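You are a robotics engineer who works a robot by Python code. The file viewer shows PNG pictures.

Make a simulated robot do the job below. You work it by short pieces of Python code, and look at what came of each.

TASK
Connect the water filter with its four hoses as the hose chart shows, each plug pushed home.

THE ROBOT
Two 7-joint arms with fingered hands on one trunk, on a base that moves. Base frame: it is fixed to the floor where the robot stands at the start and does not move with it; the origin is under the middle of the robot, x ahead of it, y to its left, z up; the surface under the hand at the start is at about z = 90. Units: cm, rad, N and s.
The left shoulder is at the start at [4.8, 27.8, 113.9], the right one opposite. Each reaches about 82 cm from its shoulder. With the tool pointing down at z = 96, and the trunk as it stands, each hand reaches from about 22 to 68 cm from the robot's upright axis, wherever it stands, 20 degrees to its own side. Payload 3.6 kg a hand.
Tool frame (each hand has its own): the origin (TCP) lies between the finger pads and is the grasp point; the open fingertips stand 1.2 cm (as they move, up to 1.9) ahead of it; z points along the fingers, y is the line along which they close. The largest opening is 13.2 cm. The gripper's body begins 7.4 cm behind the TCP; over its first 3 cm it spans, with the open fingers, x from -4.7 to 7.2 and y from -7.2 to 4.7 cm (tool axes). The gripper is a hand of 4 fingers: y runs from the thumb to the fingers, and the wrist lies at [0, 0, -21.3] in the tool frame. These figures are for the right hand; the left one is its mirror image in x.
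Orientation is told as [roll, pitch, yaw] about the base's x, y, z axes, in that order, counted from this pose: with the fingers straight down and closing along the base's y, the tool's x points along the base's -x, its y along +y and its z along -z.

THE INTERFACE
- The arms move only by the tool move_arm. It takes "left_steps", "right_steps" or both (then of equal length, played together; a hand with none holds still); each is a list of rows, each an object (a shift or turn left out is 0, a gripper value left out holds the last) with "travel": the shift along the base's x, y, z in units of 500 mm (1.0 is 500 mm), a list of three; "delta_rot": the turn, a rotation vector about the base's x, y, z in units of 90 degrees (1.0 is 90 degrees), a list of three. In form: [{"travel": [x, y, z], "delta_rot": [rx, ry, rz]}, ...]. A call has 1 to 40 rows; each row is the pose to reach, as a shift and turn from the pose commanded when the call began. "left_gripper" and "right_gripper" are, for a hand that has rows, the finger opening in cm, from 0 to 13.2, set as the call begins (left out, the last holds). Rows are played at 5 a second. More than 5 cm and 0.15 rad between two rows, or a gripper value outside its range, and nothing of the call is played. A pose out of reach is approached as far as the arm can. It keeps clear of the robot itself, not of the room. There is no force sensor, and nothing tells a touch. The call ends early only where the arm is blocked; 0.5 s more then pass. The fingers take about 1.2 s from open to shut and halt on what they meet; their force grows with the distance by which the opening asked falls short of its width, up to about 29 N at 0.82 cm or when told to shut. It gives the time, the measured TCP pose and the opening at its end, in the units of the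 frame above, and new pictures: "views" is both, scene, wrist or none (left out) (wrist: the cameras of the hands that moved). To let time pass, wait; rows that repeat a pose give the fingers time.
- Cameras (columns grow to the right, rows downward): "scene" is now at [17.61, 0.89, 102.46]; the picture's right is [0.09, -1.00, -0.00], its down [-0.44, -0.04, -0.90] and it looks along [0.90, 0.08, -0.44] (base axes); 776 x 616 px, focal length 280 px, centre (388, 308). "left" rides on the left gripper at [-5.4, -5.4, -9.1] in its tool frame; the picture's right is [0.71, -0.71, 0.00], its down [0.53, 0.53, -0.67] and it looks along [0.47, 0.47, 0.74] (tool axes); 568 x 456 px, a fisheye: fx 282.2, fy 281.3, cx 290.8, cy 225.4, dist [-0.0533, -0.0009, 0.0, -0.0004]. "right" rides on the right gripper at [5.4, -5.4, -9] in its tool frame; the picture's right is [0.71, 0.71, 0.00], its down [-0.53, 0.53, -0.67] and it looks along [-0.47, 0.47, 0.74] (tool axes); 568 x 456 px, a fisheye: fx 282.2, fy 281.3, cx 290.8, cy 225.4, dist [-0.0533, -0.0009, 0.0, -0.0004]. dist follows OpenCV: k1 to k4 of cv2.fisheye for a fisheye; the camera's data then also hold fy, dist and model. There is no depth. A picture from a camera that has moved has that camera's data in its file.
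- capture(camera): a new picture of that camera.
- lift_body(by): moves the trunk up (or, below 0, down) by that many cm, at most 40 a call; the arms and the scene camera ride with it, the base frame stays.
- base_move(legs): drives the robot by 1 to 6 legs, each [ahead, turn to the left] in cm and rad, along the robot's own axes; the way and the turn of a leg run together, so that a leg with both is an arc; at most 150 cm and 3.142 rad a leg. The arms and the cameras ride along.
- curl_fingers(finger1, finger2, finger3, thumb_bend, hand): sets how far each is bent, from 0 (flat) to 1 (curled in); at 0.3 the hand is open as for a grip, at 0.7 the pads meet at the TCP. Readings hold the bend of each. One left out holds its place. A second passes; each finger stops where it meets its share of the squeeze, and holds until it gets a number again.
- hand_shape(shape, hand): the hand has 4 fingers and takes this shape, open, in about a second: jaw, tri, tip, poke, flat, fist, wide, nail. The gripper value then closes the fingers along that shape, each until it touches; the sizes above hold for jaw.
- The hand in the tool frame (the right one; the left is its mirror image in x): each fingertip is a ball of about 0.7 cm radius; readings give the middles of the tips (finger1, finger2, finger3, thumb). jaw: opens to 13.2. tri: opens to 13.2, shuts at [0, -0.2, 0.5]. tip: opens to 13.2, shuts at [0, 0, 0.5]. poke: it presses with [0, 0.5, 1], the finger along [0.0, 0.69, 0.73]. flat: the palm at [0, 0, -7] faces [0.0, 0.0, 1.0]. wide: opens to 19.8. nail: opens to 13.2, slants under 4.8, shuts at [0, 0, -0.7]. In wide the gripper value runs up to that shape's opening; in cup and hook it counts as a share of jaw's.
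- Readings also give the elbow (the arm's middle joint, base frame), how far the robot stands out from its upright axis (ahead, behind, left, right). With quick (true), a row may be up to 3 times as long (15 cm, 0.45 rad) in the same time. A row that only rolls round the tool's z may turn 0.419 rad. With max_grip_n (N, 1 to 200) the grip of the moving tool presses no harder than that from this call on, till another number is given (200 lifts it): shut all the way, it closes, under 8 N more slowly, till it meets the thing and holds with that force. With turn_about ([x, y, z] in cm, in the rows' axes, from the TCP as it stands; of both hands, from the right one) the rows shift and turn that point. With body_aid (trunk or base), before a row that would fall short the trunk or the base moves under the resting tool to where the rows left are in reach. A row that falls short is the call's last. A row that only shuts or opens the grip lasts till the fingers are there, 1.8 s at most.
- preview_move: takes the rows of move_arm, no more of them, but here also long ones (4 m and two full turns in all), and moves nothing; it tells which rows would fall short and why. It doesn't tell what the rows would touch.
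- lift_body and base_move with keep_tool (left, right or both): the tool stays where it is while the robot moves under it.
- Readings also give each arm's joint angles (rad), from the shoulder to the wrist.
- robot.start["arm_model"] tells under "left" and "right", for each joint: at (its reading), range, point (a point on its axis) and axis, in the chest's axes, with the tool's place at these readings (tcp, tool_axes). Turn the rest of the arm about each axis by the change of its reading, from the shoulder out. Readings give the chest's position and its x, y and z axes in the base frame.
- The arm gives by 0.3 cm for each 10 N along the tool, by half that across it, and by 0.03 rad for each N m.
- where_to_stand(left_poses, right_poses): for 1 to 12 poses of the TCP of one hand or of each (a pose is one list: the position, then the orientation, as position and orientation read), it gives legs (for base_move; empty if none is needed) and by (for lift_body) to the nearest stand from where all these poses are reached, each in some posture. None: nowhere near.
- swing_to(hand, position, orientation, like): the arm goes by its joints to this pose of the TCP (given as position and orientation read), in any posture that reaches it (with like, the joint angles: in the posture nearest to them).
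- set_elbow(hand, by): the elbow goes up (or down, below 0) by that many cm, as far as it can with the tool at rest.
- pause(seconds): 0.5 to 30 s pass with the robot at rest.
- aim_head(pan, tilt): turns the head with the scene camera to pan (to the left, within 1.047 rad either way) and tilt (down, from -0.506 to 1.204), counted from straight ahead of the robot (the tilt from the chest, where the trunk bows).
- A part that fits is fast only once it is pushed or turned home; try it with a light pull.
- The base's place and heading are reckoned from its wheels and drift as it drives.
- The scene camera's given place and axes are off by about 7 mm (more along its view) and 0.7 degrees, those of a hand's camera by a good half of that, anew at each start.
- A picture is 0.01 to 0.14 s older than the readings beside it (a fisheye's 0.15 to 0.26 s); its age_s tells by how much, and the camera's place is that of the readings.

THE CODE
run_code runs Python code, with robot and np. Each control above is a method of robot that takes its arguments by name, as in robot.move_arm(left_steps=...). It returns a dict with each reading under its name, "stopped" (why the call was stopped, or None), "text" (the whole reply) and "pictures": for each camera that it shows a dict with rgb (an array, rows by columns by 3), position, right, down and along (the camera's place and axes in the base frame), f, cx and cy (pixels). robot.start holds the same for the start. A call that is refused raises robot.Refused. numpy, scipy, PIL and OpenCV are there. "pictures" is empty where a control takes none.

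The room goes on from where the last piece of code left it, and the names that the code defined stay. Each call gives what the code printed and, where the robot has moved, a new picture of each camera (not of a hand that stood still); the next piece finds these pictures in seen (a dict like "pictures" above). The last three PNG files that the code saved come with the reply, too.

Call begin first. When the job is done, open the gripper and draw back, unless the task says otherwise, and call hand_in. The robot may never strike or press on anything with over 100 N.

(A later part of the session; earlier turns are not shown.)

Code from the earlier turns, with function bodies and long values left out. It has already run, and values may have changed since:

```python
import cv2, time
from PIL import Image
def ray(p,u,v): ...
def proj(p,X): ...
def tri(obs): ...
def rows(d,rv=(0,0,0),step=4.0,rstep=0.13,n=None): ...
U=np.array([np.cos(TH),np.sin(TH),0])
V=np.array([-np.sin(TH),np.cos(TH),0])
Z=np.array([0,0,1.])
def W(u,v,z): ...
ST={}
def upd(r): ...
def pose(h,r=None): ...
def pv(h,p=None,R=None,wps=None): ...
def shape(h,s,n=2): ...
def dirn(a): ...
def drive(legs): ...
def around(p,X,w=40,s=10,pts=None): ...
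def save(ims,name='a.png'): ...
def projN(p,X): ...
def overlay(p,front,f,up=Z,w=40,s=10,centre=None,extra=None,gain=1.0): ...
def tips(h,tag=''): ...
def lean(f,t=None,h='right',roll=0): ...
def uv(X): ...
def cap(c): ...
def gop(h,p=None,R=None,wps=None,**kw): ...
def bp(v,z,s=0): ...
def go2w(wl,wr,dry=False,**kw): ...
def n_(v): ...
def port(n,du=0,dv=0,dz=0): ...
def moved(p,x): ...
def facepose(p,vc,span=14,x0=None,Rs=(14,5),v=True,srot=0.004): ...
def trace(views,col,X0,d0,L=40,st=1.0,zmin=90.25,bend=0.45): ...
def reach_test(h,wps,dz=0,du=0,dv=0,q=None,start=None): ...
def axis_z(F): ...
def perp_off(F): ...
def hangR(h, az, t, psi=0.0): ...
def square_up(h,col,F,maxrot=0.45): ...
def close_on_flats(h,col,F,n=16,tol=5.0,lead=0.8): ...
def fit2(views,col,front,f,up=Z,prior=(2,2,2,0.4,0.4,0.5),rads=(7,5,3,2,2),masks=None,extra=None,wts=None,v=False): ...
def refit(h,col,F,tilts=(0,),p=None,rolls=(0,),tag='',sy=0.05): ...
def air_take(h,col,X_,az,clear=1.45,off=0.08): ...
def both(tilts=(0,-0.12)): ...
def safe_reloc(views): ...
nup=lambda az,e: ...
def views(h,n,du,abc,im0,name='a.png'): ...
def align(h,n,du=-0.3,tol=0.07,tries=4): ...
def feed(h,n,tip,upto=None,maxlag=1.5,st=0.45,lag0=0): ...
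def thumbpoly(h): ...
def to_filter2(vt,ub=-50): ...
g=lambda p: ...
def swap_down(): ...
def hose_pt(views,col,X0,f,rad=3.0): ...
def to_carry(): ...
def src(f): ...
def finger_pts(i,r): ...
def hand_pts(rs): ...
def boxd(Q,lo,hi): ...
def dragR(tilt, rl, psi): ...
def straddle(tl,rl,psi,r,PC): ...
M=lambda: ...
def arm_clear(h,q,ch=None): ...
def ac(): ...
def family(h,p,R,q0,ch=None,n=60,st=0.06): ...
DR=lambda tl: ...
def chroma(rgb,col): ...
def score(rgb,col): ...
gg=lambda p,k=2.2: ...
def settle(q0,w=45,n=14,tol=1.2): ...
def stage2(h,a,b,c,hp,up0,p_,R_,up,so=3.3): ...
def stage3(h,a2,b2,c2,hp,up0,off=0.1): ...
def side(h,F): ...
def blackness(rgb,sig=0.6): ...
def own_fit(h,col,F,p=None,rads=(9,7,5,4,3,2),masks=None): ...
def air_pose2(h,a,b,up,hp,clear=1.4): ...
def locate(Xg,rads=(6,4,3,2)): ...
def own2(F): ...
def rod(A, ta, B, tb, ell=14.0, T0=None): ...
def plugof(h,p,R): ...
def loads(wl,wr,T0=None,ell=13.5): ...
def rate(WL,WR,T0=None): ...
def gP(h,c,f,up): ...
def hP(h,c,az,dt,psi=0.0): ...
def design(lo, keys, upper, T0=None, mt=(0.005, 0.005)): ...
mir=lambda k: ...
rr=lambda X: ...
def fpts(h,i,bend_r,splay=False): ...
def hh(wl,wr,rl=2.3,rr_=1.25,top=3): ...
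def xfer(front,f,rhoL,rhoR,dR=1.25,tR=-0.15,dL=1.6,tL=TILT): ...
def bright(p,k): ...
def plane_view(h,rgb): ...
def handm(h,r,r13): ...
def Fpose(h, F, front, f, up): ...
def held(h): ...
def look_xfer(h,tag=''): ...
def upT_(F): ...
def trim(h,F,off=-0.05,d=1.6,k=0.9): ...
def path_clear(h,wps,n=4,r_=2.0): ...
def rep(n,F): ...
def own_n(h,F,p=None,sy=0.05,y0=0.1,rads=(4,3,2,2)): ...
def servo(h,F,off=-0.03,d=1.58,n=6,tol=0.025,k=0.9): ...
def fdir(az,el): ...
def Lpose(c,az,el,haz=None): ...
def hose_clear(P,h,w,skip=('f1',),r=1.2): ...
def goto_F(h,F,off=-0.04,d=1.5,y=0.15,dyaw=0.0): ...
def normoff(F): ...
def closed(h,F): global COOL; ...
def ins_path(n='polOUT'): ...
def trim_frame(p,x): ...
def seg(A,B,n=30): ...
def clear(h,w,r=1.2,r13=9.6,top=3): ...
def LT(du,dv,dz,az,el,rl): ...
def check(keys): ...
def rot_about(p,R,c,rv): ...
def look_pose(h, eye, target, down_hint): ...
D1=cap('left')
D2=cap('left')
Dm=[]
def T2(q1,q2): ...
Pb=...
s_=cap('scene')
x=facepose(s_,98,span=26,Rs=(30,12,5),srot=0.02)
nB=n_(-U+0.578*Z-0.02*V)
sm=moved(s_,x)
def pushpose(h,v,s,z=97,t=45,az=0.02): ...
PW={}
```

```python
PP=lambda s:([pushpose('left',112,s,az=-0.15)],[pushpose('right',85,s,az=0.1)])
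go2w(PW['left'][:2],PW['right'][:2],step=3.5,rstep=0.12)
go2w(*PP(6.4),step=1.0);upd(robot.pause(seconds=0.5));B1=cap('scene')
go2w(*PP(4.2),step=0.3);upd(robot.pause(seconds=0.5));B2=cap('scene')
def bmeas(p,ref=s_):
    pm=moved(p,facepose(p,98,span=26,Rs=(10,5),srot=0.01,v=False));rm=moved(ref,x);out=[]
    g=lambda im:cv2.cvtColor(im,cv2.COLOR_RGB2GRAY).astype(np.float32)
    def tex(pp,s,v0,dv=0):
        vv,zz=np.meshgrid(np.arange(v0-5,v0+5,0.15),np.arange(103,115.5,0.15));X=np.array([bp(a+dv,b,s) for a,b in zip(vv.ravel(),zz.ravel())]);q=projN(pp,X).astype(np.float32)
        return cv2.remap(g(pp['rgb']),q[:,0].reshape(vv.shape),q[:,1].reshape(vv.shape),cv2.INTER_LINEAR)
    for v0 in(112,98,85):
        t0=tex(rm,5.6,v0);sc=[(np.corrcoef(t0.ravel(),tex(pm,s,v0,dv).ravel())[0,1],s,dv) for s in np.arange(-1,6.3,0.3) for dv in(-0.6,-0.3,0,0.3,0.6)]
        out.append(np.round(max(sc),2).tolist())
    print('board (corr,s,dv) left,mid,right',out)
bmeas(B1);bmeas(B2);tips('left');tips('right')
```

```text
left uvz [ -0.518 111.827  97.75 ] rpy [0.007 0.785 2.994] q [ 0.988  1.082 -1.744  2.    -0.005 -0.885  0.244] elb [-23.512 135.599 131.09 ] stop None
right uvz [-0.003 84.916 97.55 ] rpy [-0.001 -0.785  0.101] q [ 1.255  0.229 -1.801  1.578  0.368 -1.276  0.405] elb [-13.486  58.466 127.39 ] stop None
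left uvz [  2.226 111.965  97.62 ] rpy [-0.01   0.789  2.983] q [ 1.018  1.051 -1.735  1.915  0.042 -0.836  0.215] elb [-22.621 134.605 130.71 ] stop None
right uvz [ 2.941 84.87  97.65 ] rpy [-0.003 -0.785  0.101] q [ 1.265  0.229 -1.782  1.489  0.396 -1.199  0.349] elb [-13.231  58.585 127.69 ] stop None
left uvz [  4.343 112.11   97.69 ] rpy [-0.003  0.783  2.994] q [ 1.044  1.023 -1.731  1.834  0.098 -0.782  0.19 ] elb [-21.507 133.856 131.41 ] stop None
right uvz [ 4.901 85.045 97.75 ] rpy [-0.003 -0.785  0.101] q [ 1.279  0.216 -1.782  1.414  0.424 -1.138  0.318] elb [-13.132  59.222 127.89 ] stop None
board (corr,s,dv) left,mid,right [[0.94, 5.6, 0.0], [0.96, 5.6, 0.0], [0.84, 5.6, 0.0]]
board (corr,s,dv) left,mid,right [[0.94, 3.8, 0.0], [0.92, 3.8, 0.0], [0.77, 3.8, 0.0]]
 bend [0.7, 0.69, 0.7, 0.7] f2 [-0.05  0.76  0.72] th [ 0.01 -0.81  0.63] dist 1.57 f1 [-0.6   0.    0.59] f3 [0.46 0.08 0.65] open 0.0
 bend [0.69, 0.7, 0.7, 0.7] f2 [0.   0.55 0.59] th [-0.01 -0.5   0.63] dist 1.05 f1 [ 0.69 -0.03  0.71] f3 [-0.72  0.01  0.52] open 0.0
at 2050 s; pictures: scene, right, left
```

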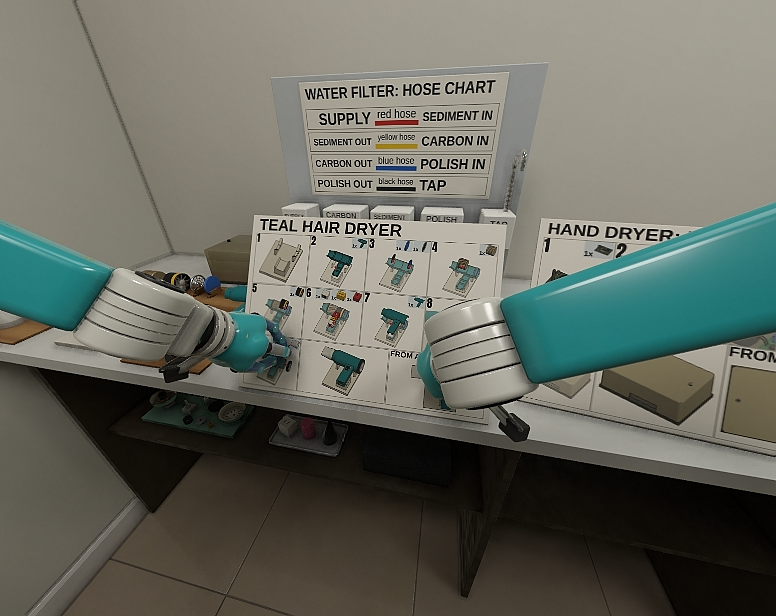

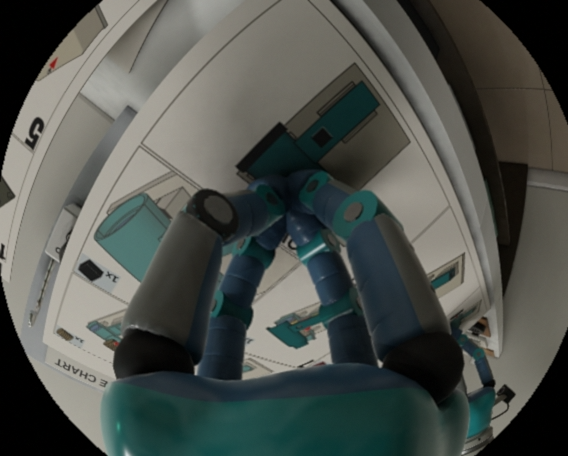

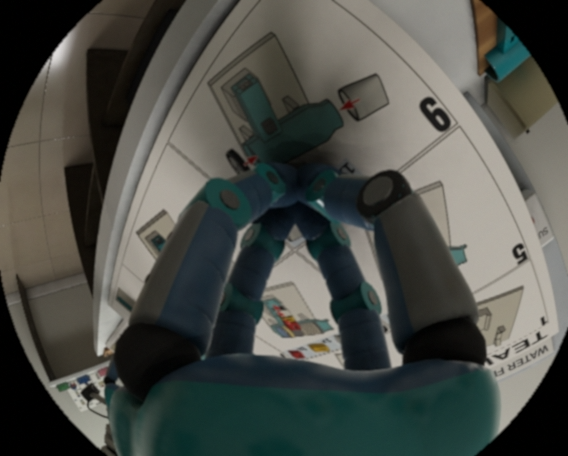

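```python
go2w(*PP(2.2),step=0.3);upd(robot.pause(seconds=0.5));B3=cap('scene');bmeas(B3)
go2w(*PP(0.6),step=0.25);upd(robot.pause(seconds=0.5));B4=cap('scene');bmeas(B4)
```

```text
left uvz [  6.416 111.987  97.73 ] rpy [0.007 0.787 2.993] q [ 1.079  0.993 -1.751  1.754  0.124 -0.717  0.192] elb [-20.385 132.898 131.33 ] stop None
right uvz [ 6.884 84.996 97.69 ] rpy [-0.003 -0.785  0.103] q [ 1.279  0.206 -1.772  1.328  0.443 -1.075  0.274] elb [-13.32   59.305 128.13 ] stop None
board (corr,s,dv) left,mid,right [[0.81, 2.3, -0.3], [0.78, 2.6, -0.3], [0.8, 2.0, 0.0]]
left uvz [  7.964 111.82   97.71 ] rpy [0.007 0.787 2.993] q [ 1.096  0.967 -1.751  1.693  0.161 -0.679  0.171] elb [-19.926 132.146 131.65 ] stop None
right uvz [ 8.68  85.063 97.76 ] rpy [ 0.013 -0.785  0.095] q [ 1.278  0.197 -1.761  1.26   0.461 -1.019  0.237] elb [-13.57   59.695 128.23 ] stop None
board (corr,s,dv) left,mid,right [[0.85, -0.7, 0.3], [0.88, -0.4, 0.0], [0.76, -0.4, 0.0]]
at 2055 s; pictures: scene, right, left
```

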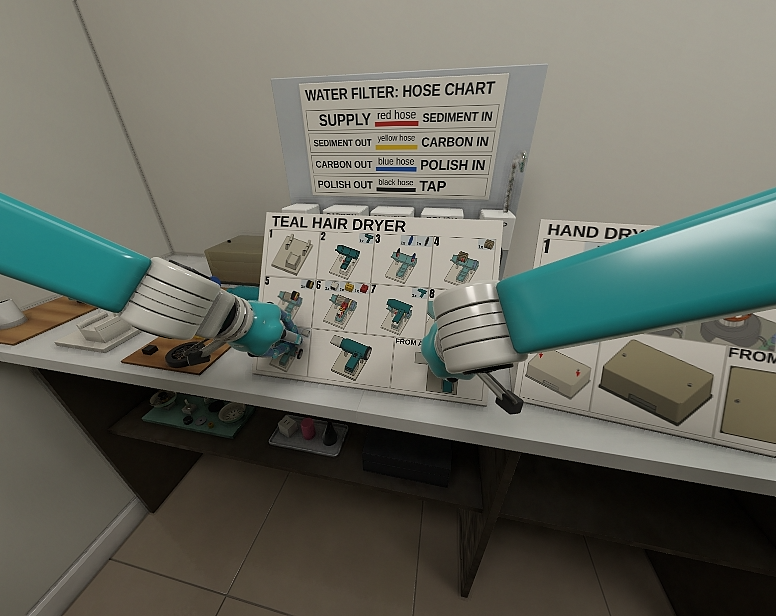

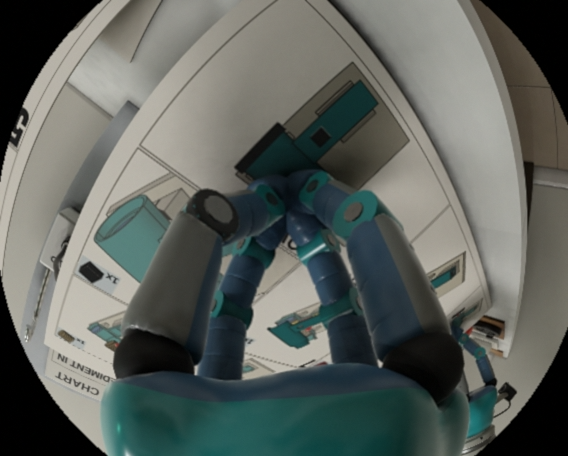

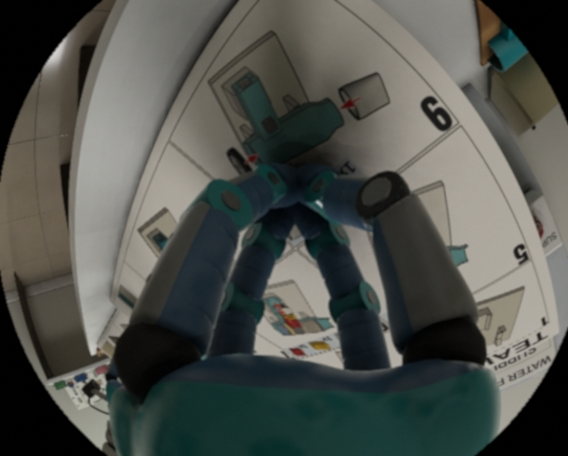

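```python
a_,b_=PP(7)
go2w([(PP(3)[0][0][0]+1*Z,a_[0][1]),(a_[0][0]+6*Z,a_[0][1]),(a_[0][0]+26*Z+3*U,a_[0][1]),(W(8,115,138),lean(dirn(0),0.6,'left'))],[(PP(3)[1][0][0]+1*Z,b_[0][1]),(b_[0][0]+6*Z,b_[0][1]),(b_[0][0]+26*Z+3*U-4*V,b_[0][1]),(W(8,66,138),lean(dirn(0),0.6))],step=3.5)
upd(robot.pause(seconds=1));B5=cap('scene')
pm=moved(B5,x);im=B5['rgb'].copy();im=cv2.resize(im[180:440,220:560],None,fx=4,fy=4,interpolation=cv2.INTER_CUBIC)
E=[bp(v,z) for v in(77.7,119.6) for z in np.arange(90.3,117,1.0)]+[bp(v,z) for z in(90.3,116.6) for v in np.arange(77.7,119.6,1.5)]
for X in E:
    q=(proj(pm,X)-[220,180]+0.5)*4;cv2.circle(im,tuple(q.round().astype(int)),2,(0,255,0),-1)
save([im])
```

```text
left uvz [  7.803 115.244 137.75 ] rpy [-0.006  0.599  3.139] q [ 1.965  1.339 -1.628  1.805  1.583 -1.185 -0.672] elb [-26.136 134.159 154.03 ] stop None
right uvz [  8.115  66.071 138.   ] rpy [-0.005 -0.599  0.003] q [ 1.815  1.028 -1.309  1.759  1.431 -1.422 -0.417] elb [-18.473  41.053 151.48 ] stop None
at 2060 s; pictures: scene, right, left, a.png
```

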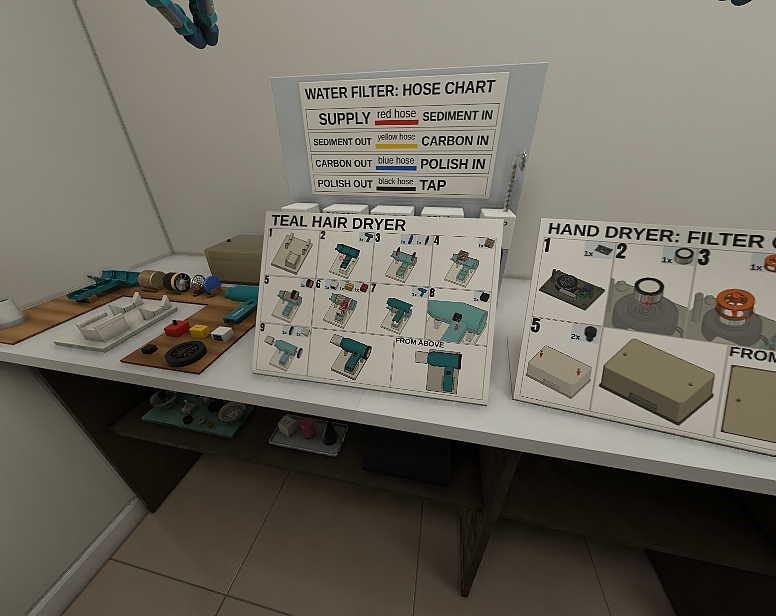

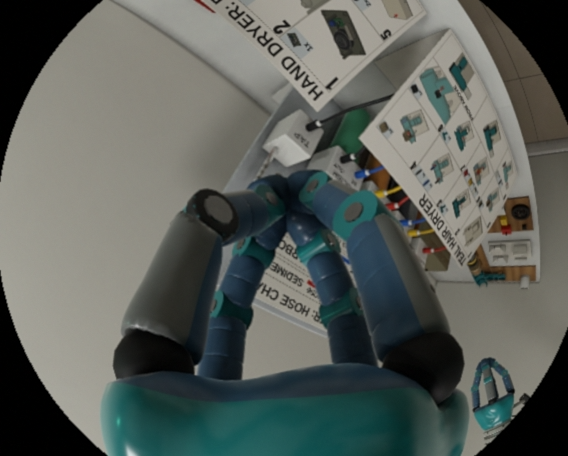

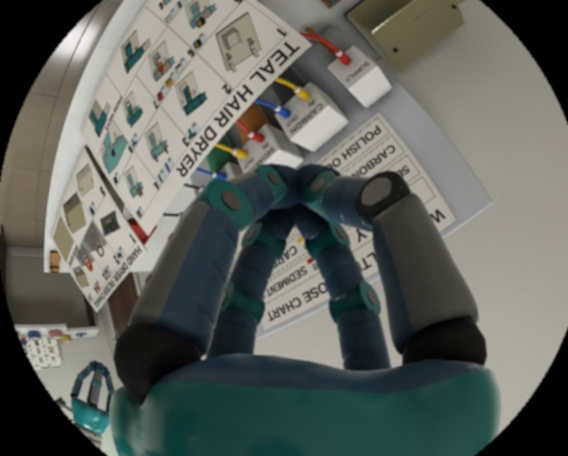

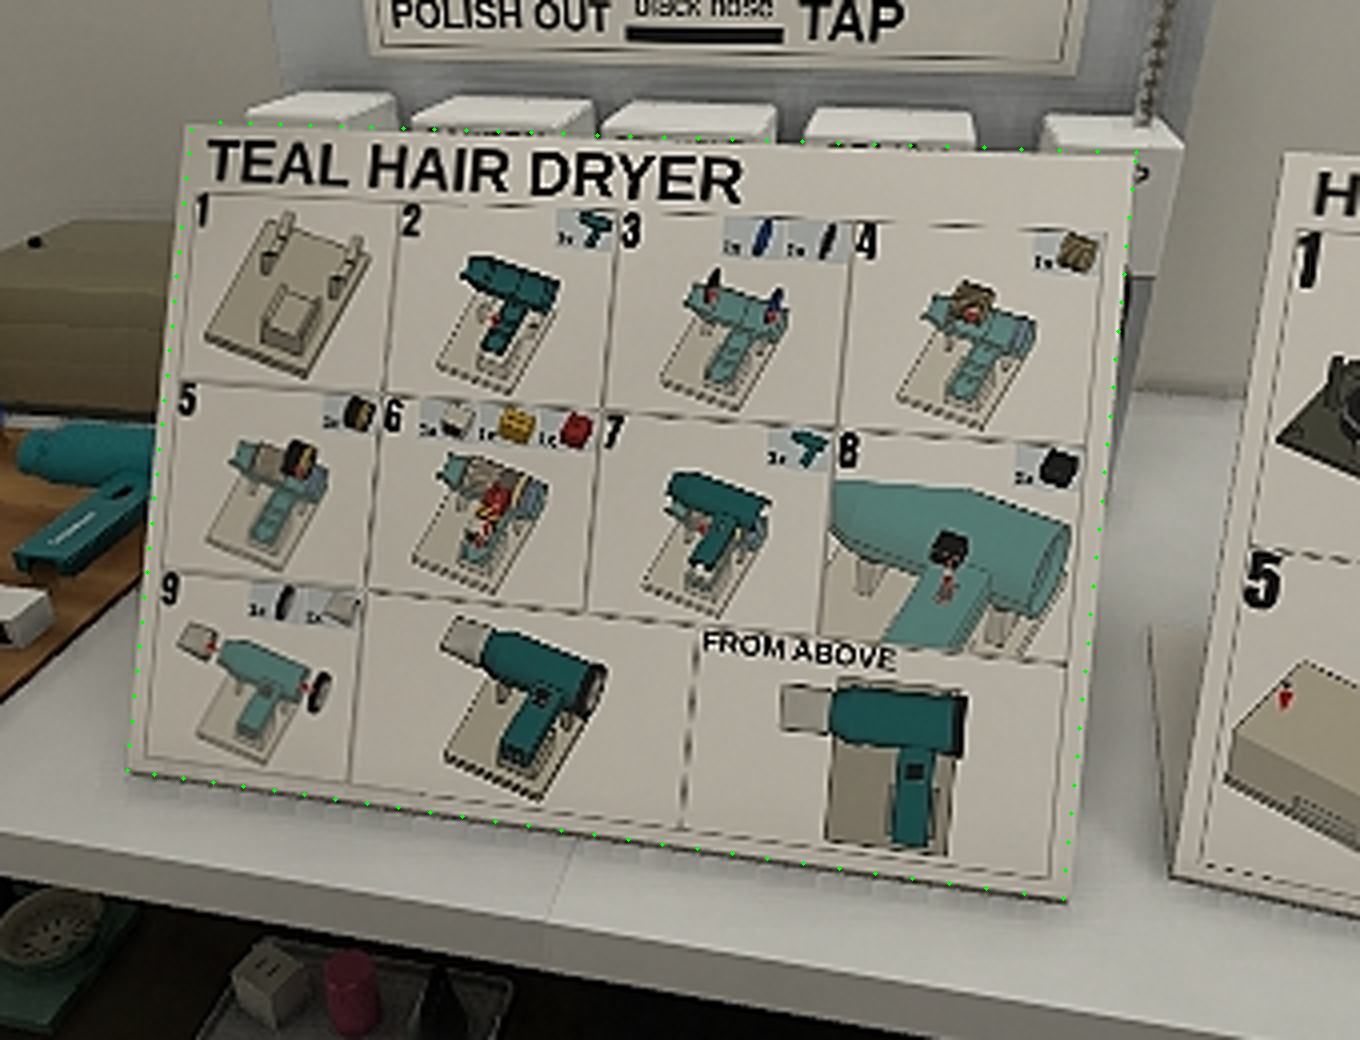

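```python
upd(robot.move_arm(left_steps=rows([0,0,0],n=6),right_steps=rows([0,0,0],n=6),left_gripper=11,right_gripper=11))
shape('left','tip',1)
drive([[17,0]]);upd(robot.pause(seconds=0.7))
DV=[]
for v,z in((116,130),(101,130),(87,133)):
    w=(W(28,v-3 if v>100 else v,z),lean(dirn(-0.1),0.1,'left'));print(clear('left',w,r=7,r13=9.9,top=1))
    gop('left',wps=[w],step=3.5,v=False);upd(robot.pause(seconds=0.7));D=cap('left');x_=facepose(D,v,span=24,Rs=(20,10,5),srot=0.01);DV.append(moved(D,x_) if x_ is not None else D)
ims=[]
for n,k in(('sup',0),('carIN',0),('carOUT',0),('sedIN',1),('sedOUT',1),('polIN',2),('polOUT',2),('tap',2)):
    im=overlay(DV[k],port(n,0.0),U,Z,w=30,s=6,centre=port(n,-1.0),gain=1.3).copy();cv2.putText(im,n,(8,350),0,0.8,(255,0,255),2);ims.append(im)
Image.fromarray(np.vstack([np.hstack(ims[:4]),np.hstack(ims[4:])])).save('a.png')
save([cv2.resize(bright(DV[1],1.4)['rgb'],None,fx=2,fy=2,interpolation=cv2.INTER_CUBIC)],'b.png')
```

```text
base None [-29.045  84.389   0.004]
[(3.6, 'f3', 'panel')]
face n 115 inl 113 med 0.15 shift uvz [0.182, -0.03, -0.067] rot [-0.0009, -0.0003, -0.0064]
[(3.1, 'f3', 'panel')]
face n 171 inl 171 med 0.16 shift uvz [0.116, -0.056, -0.03] rot [-0.0009, -0.0016, -0.0051]
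[(3.1, 'f3', 'panel')]
face n 133 inl 133 med 0.18 shift uvz [0.096, -0.178, -0.01] rot [0.0006, -0.0024, -0.0046]
at 2073 s; pictures: scene, right, left, a.png, b.png
```

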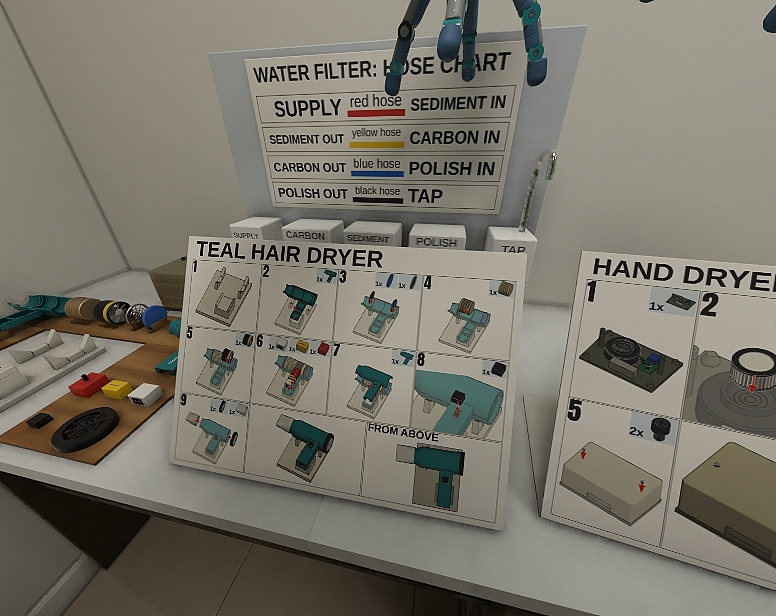

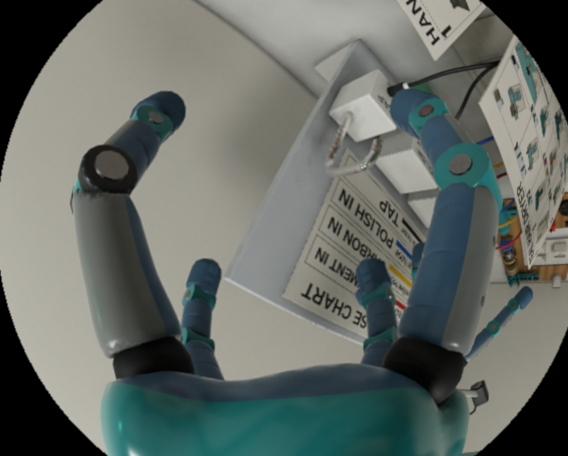

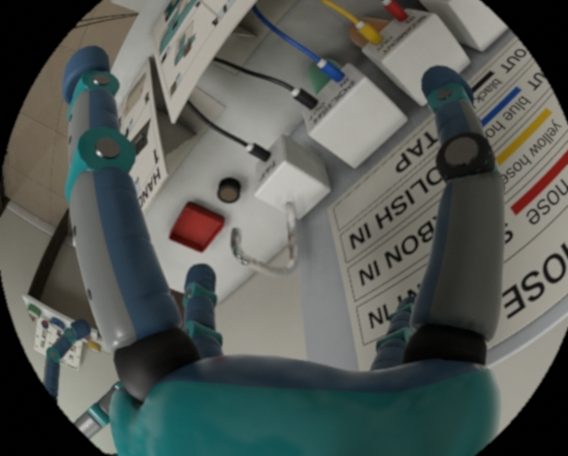

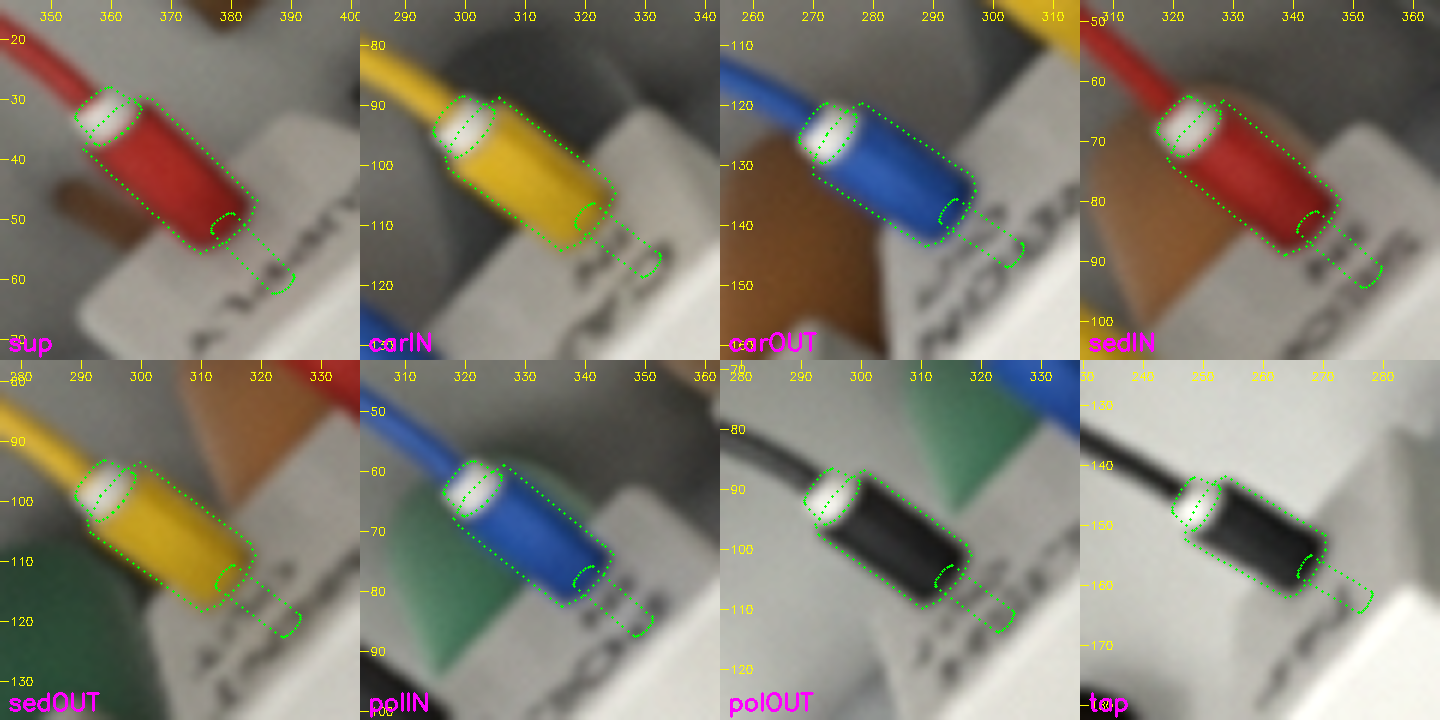

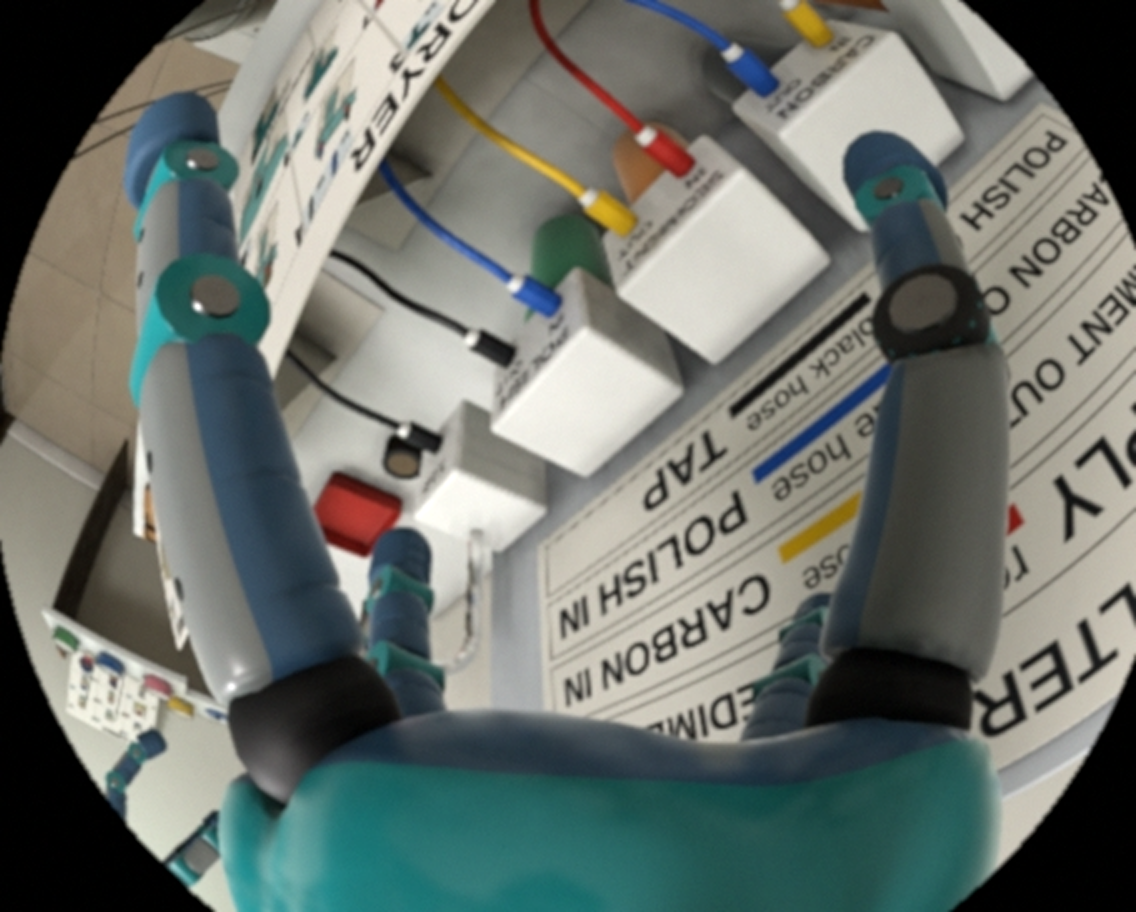

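```python
go2w([(W(22,100,138),lean(dirn(-0.1),0.3,'left')),(W(16,112,138),lean(dirn(0),0.6,'left'))],[(W(20,62,138),lean(dirn(0),0.6)),(W(16,60,138),lean(dirn(0),0.6))],step=3.5)
drive([[-20,0]]);upd(robot.pause(seconds=1.5))
print(ST['left_opening'],ST['right_opening'],uv(pose('left')[0]),uv(pose('right')[0]))
```

```text
left uvz [ 15.735 111.972 138.14 ] rpy [-0.005  0.6    3.141] q [ 2.115  1.47  -1.648  2.178  1.593 -1.262 -0.412] elb [-13.009 135.958 155.36 ] stop None
right uvz [ 15.86   60.356 138.11 ] rpy [-0.003 -0.601  0.003] q [ 1.799  1.339 -1.225  2.166  1.52  -1.466 -0.312] elb [ -7.672  33.765 151.93 ] stop None
base None [-49.441  84.514   0.001]
13.15 10.96 [ -4.394 112.061 138.15 ] [ -4.248  60.199 138.13 ]
at 2080 s; pictures: scene, right, left
```

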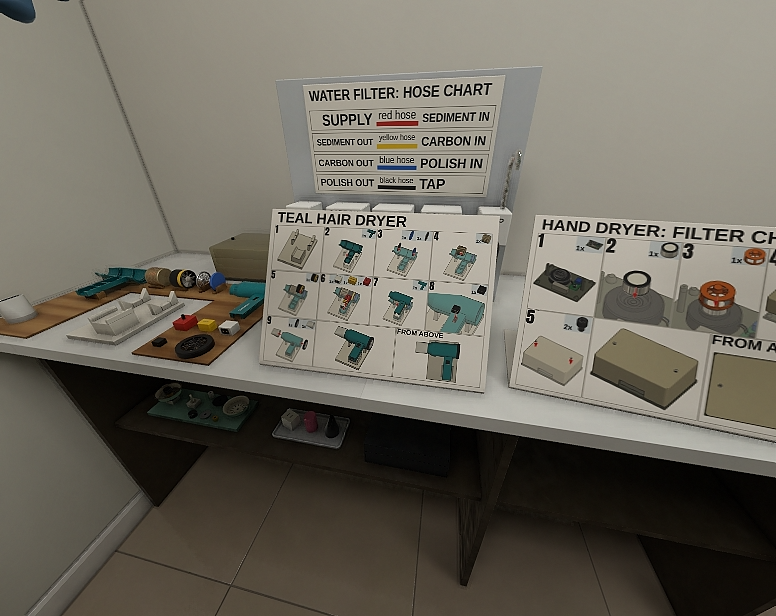

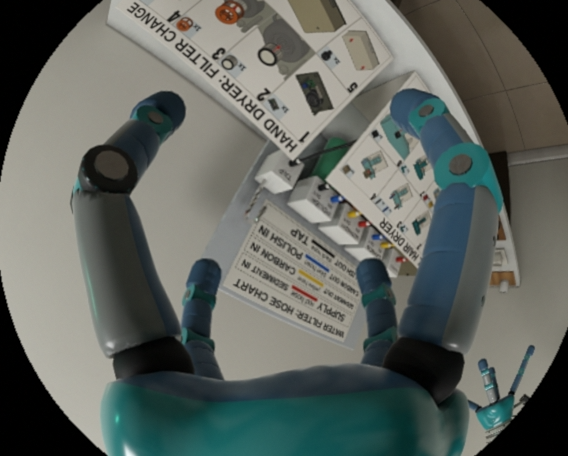

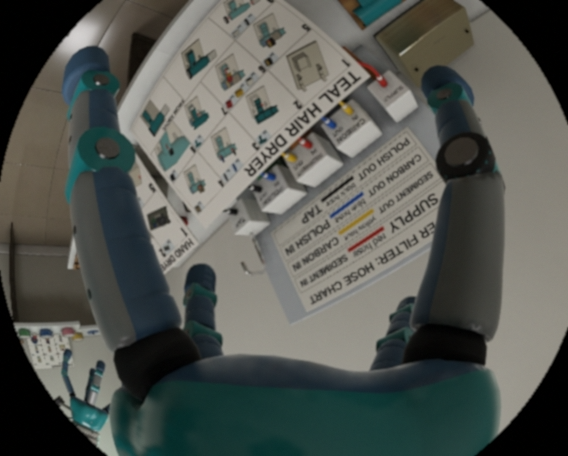

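Request:
hand_in()

```text
Handed in.
```

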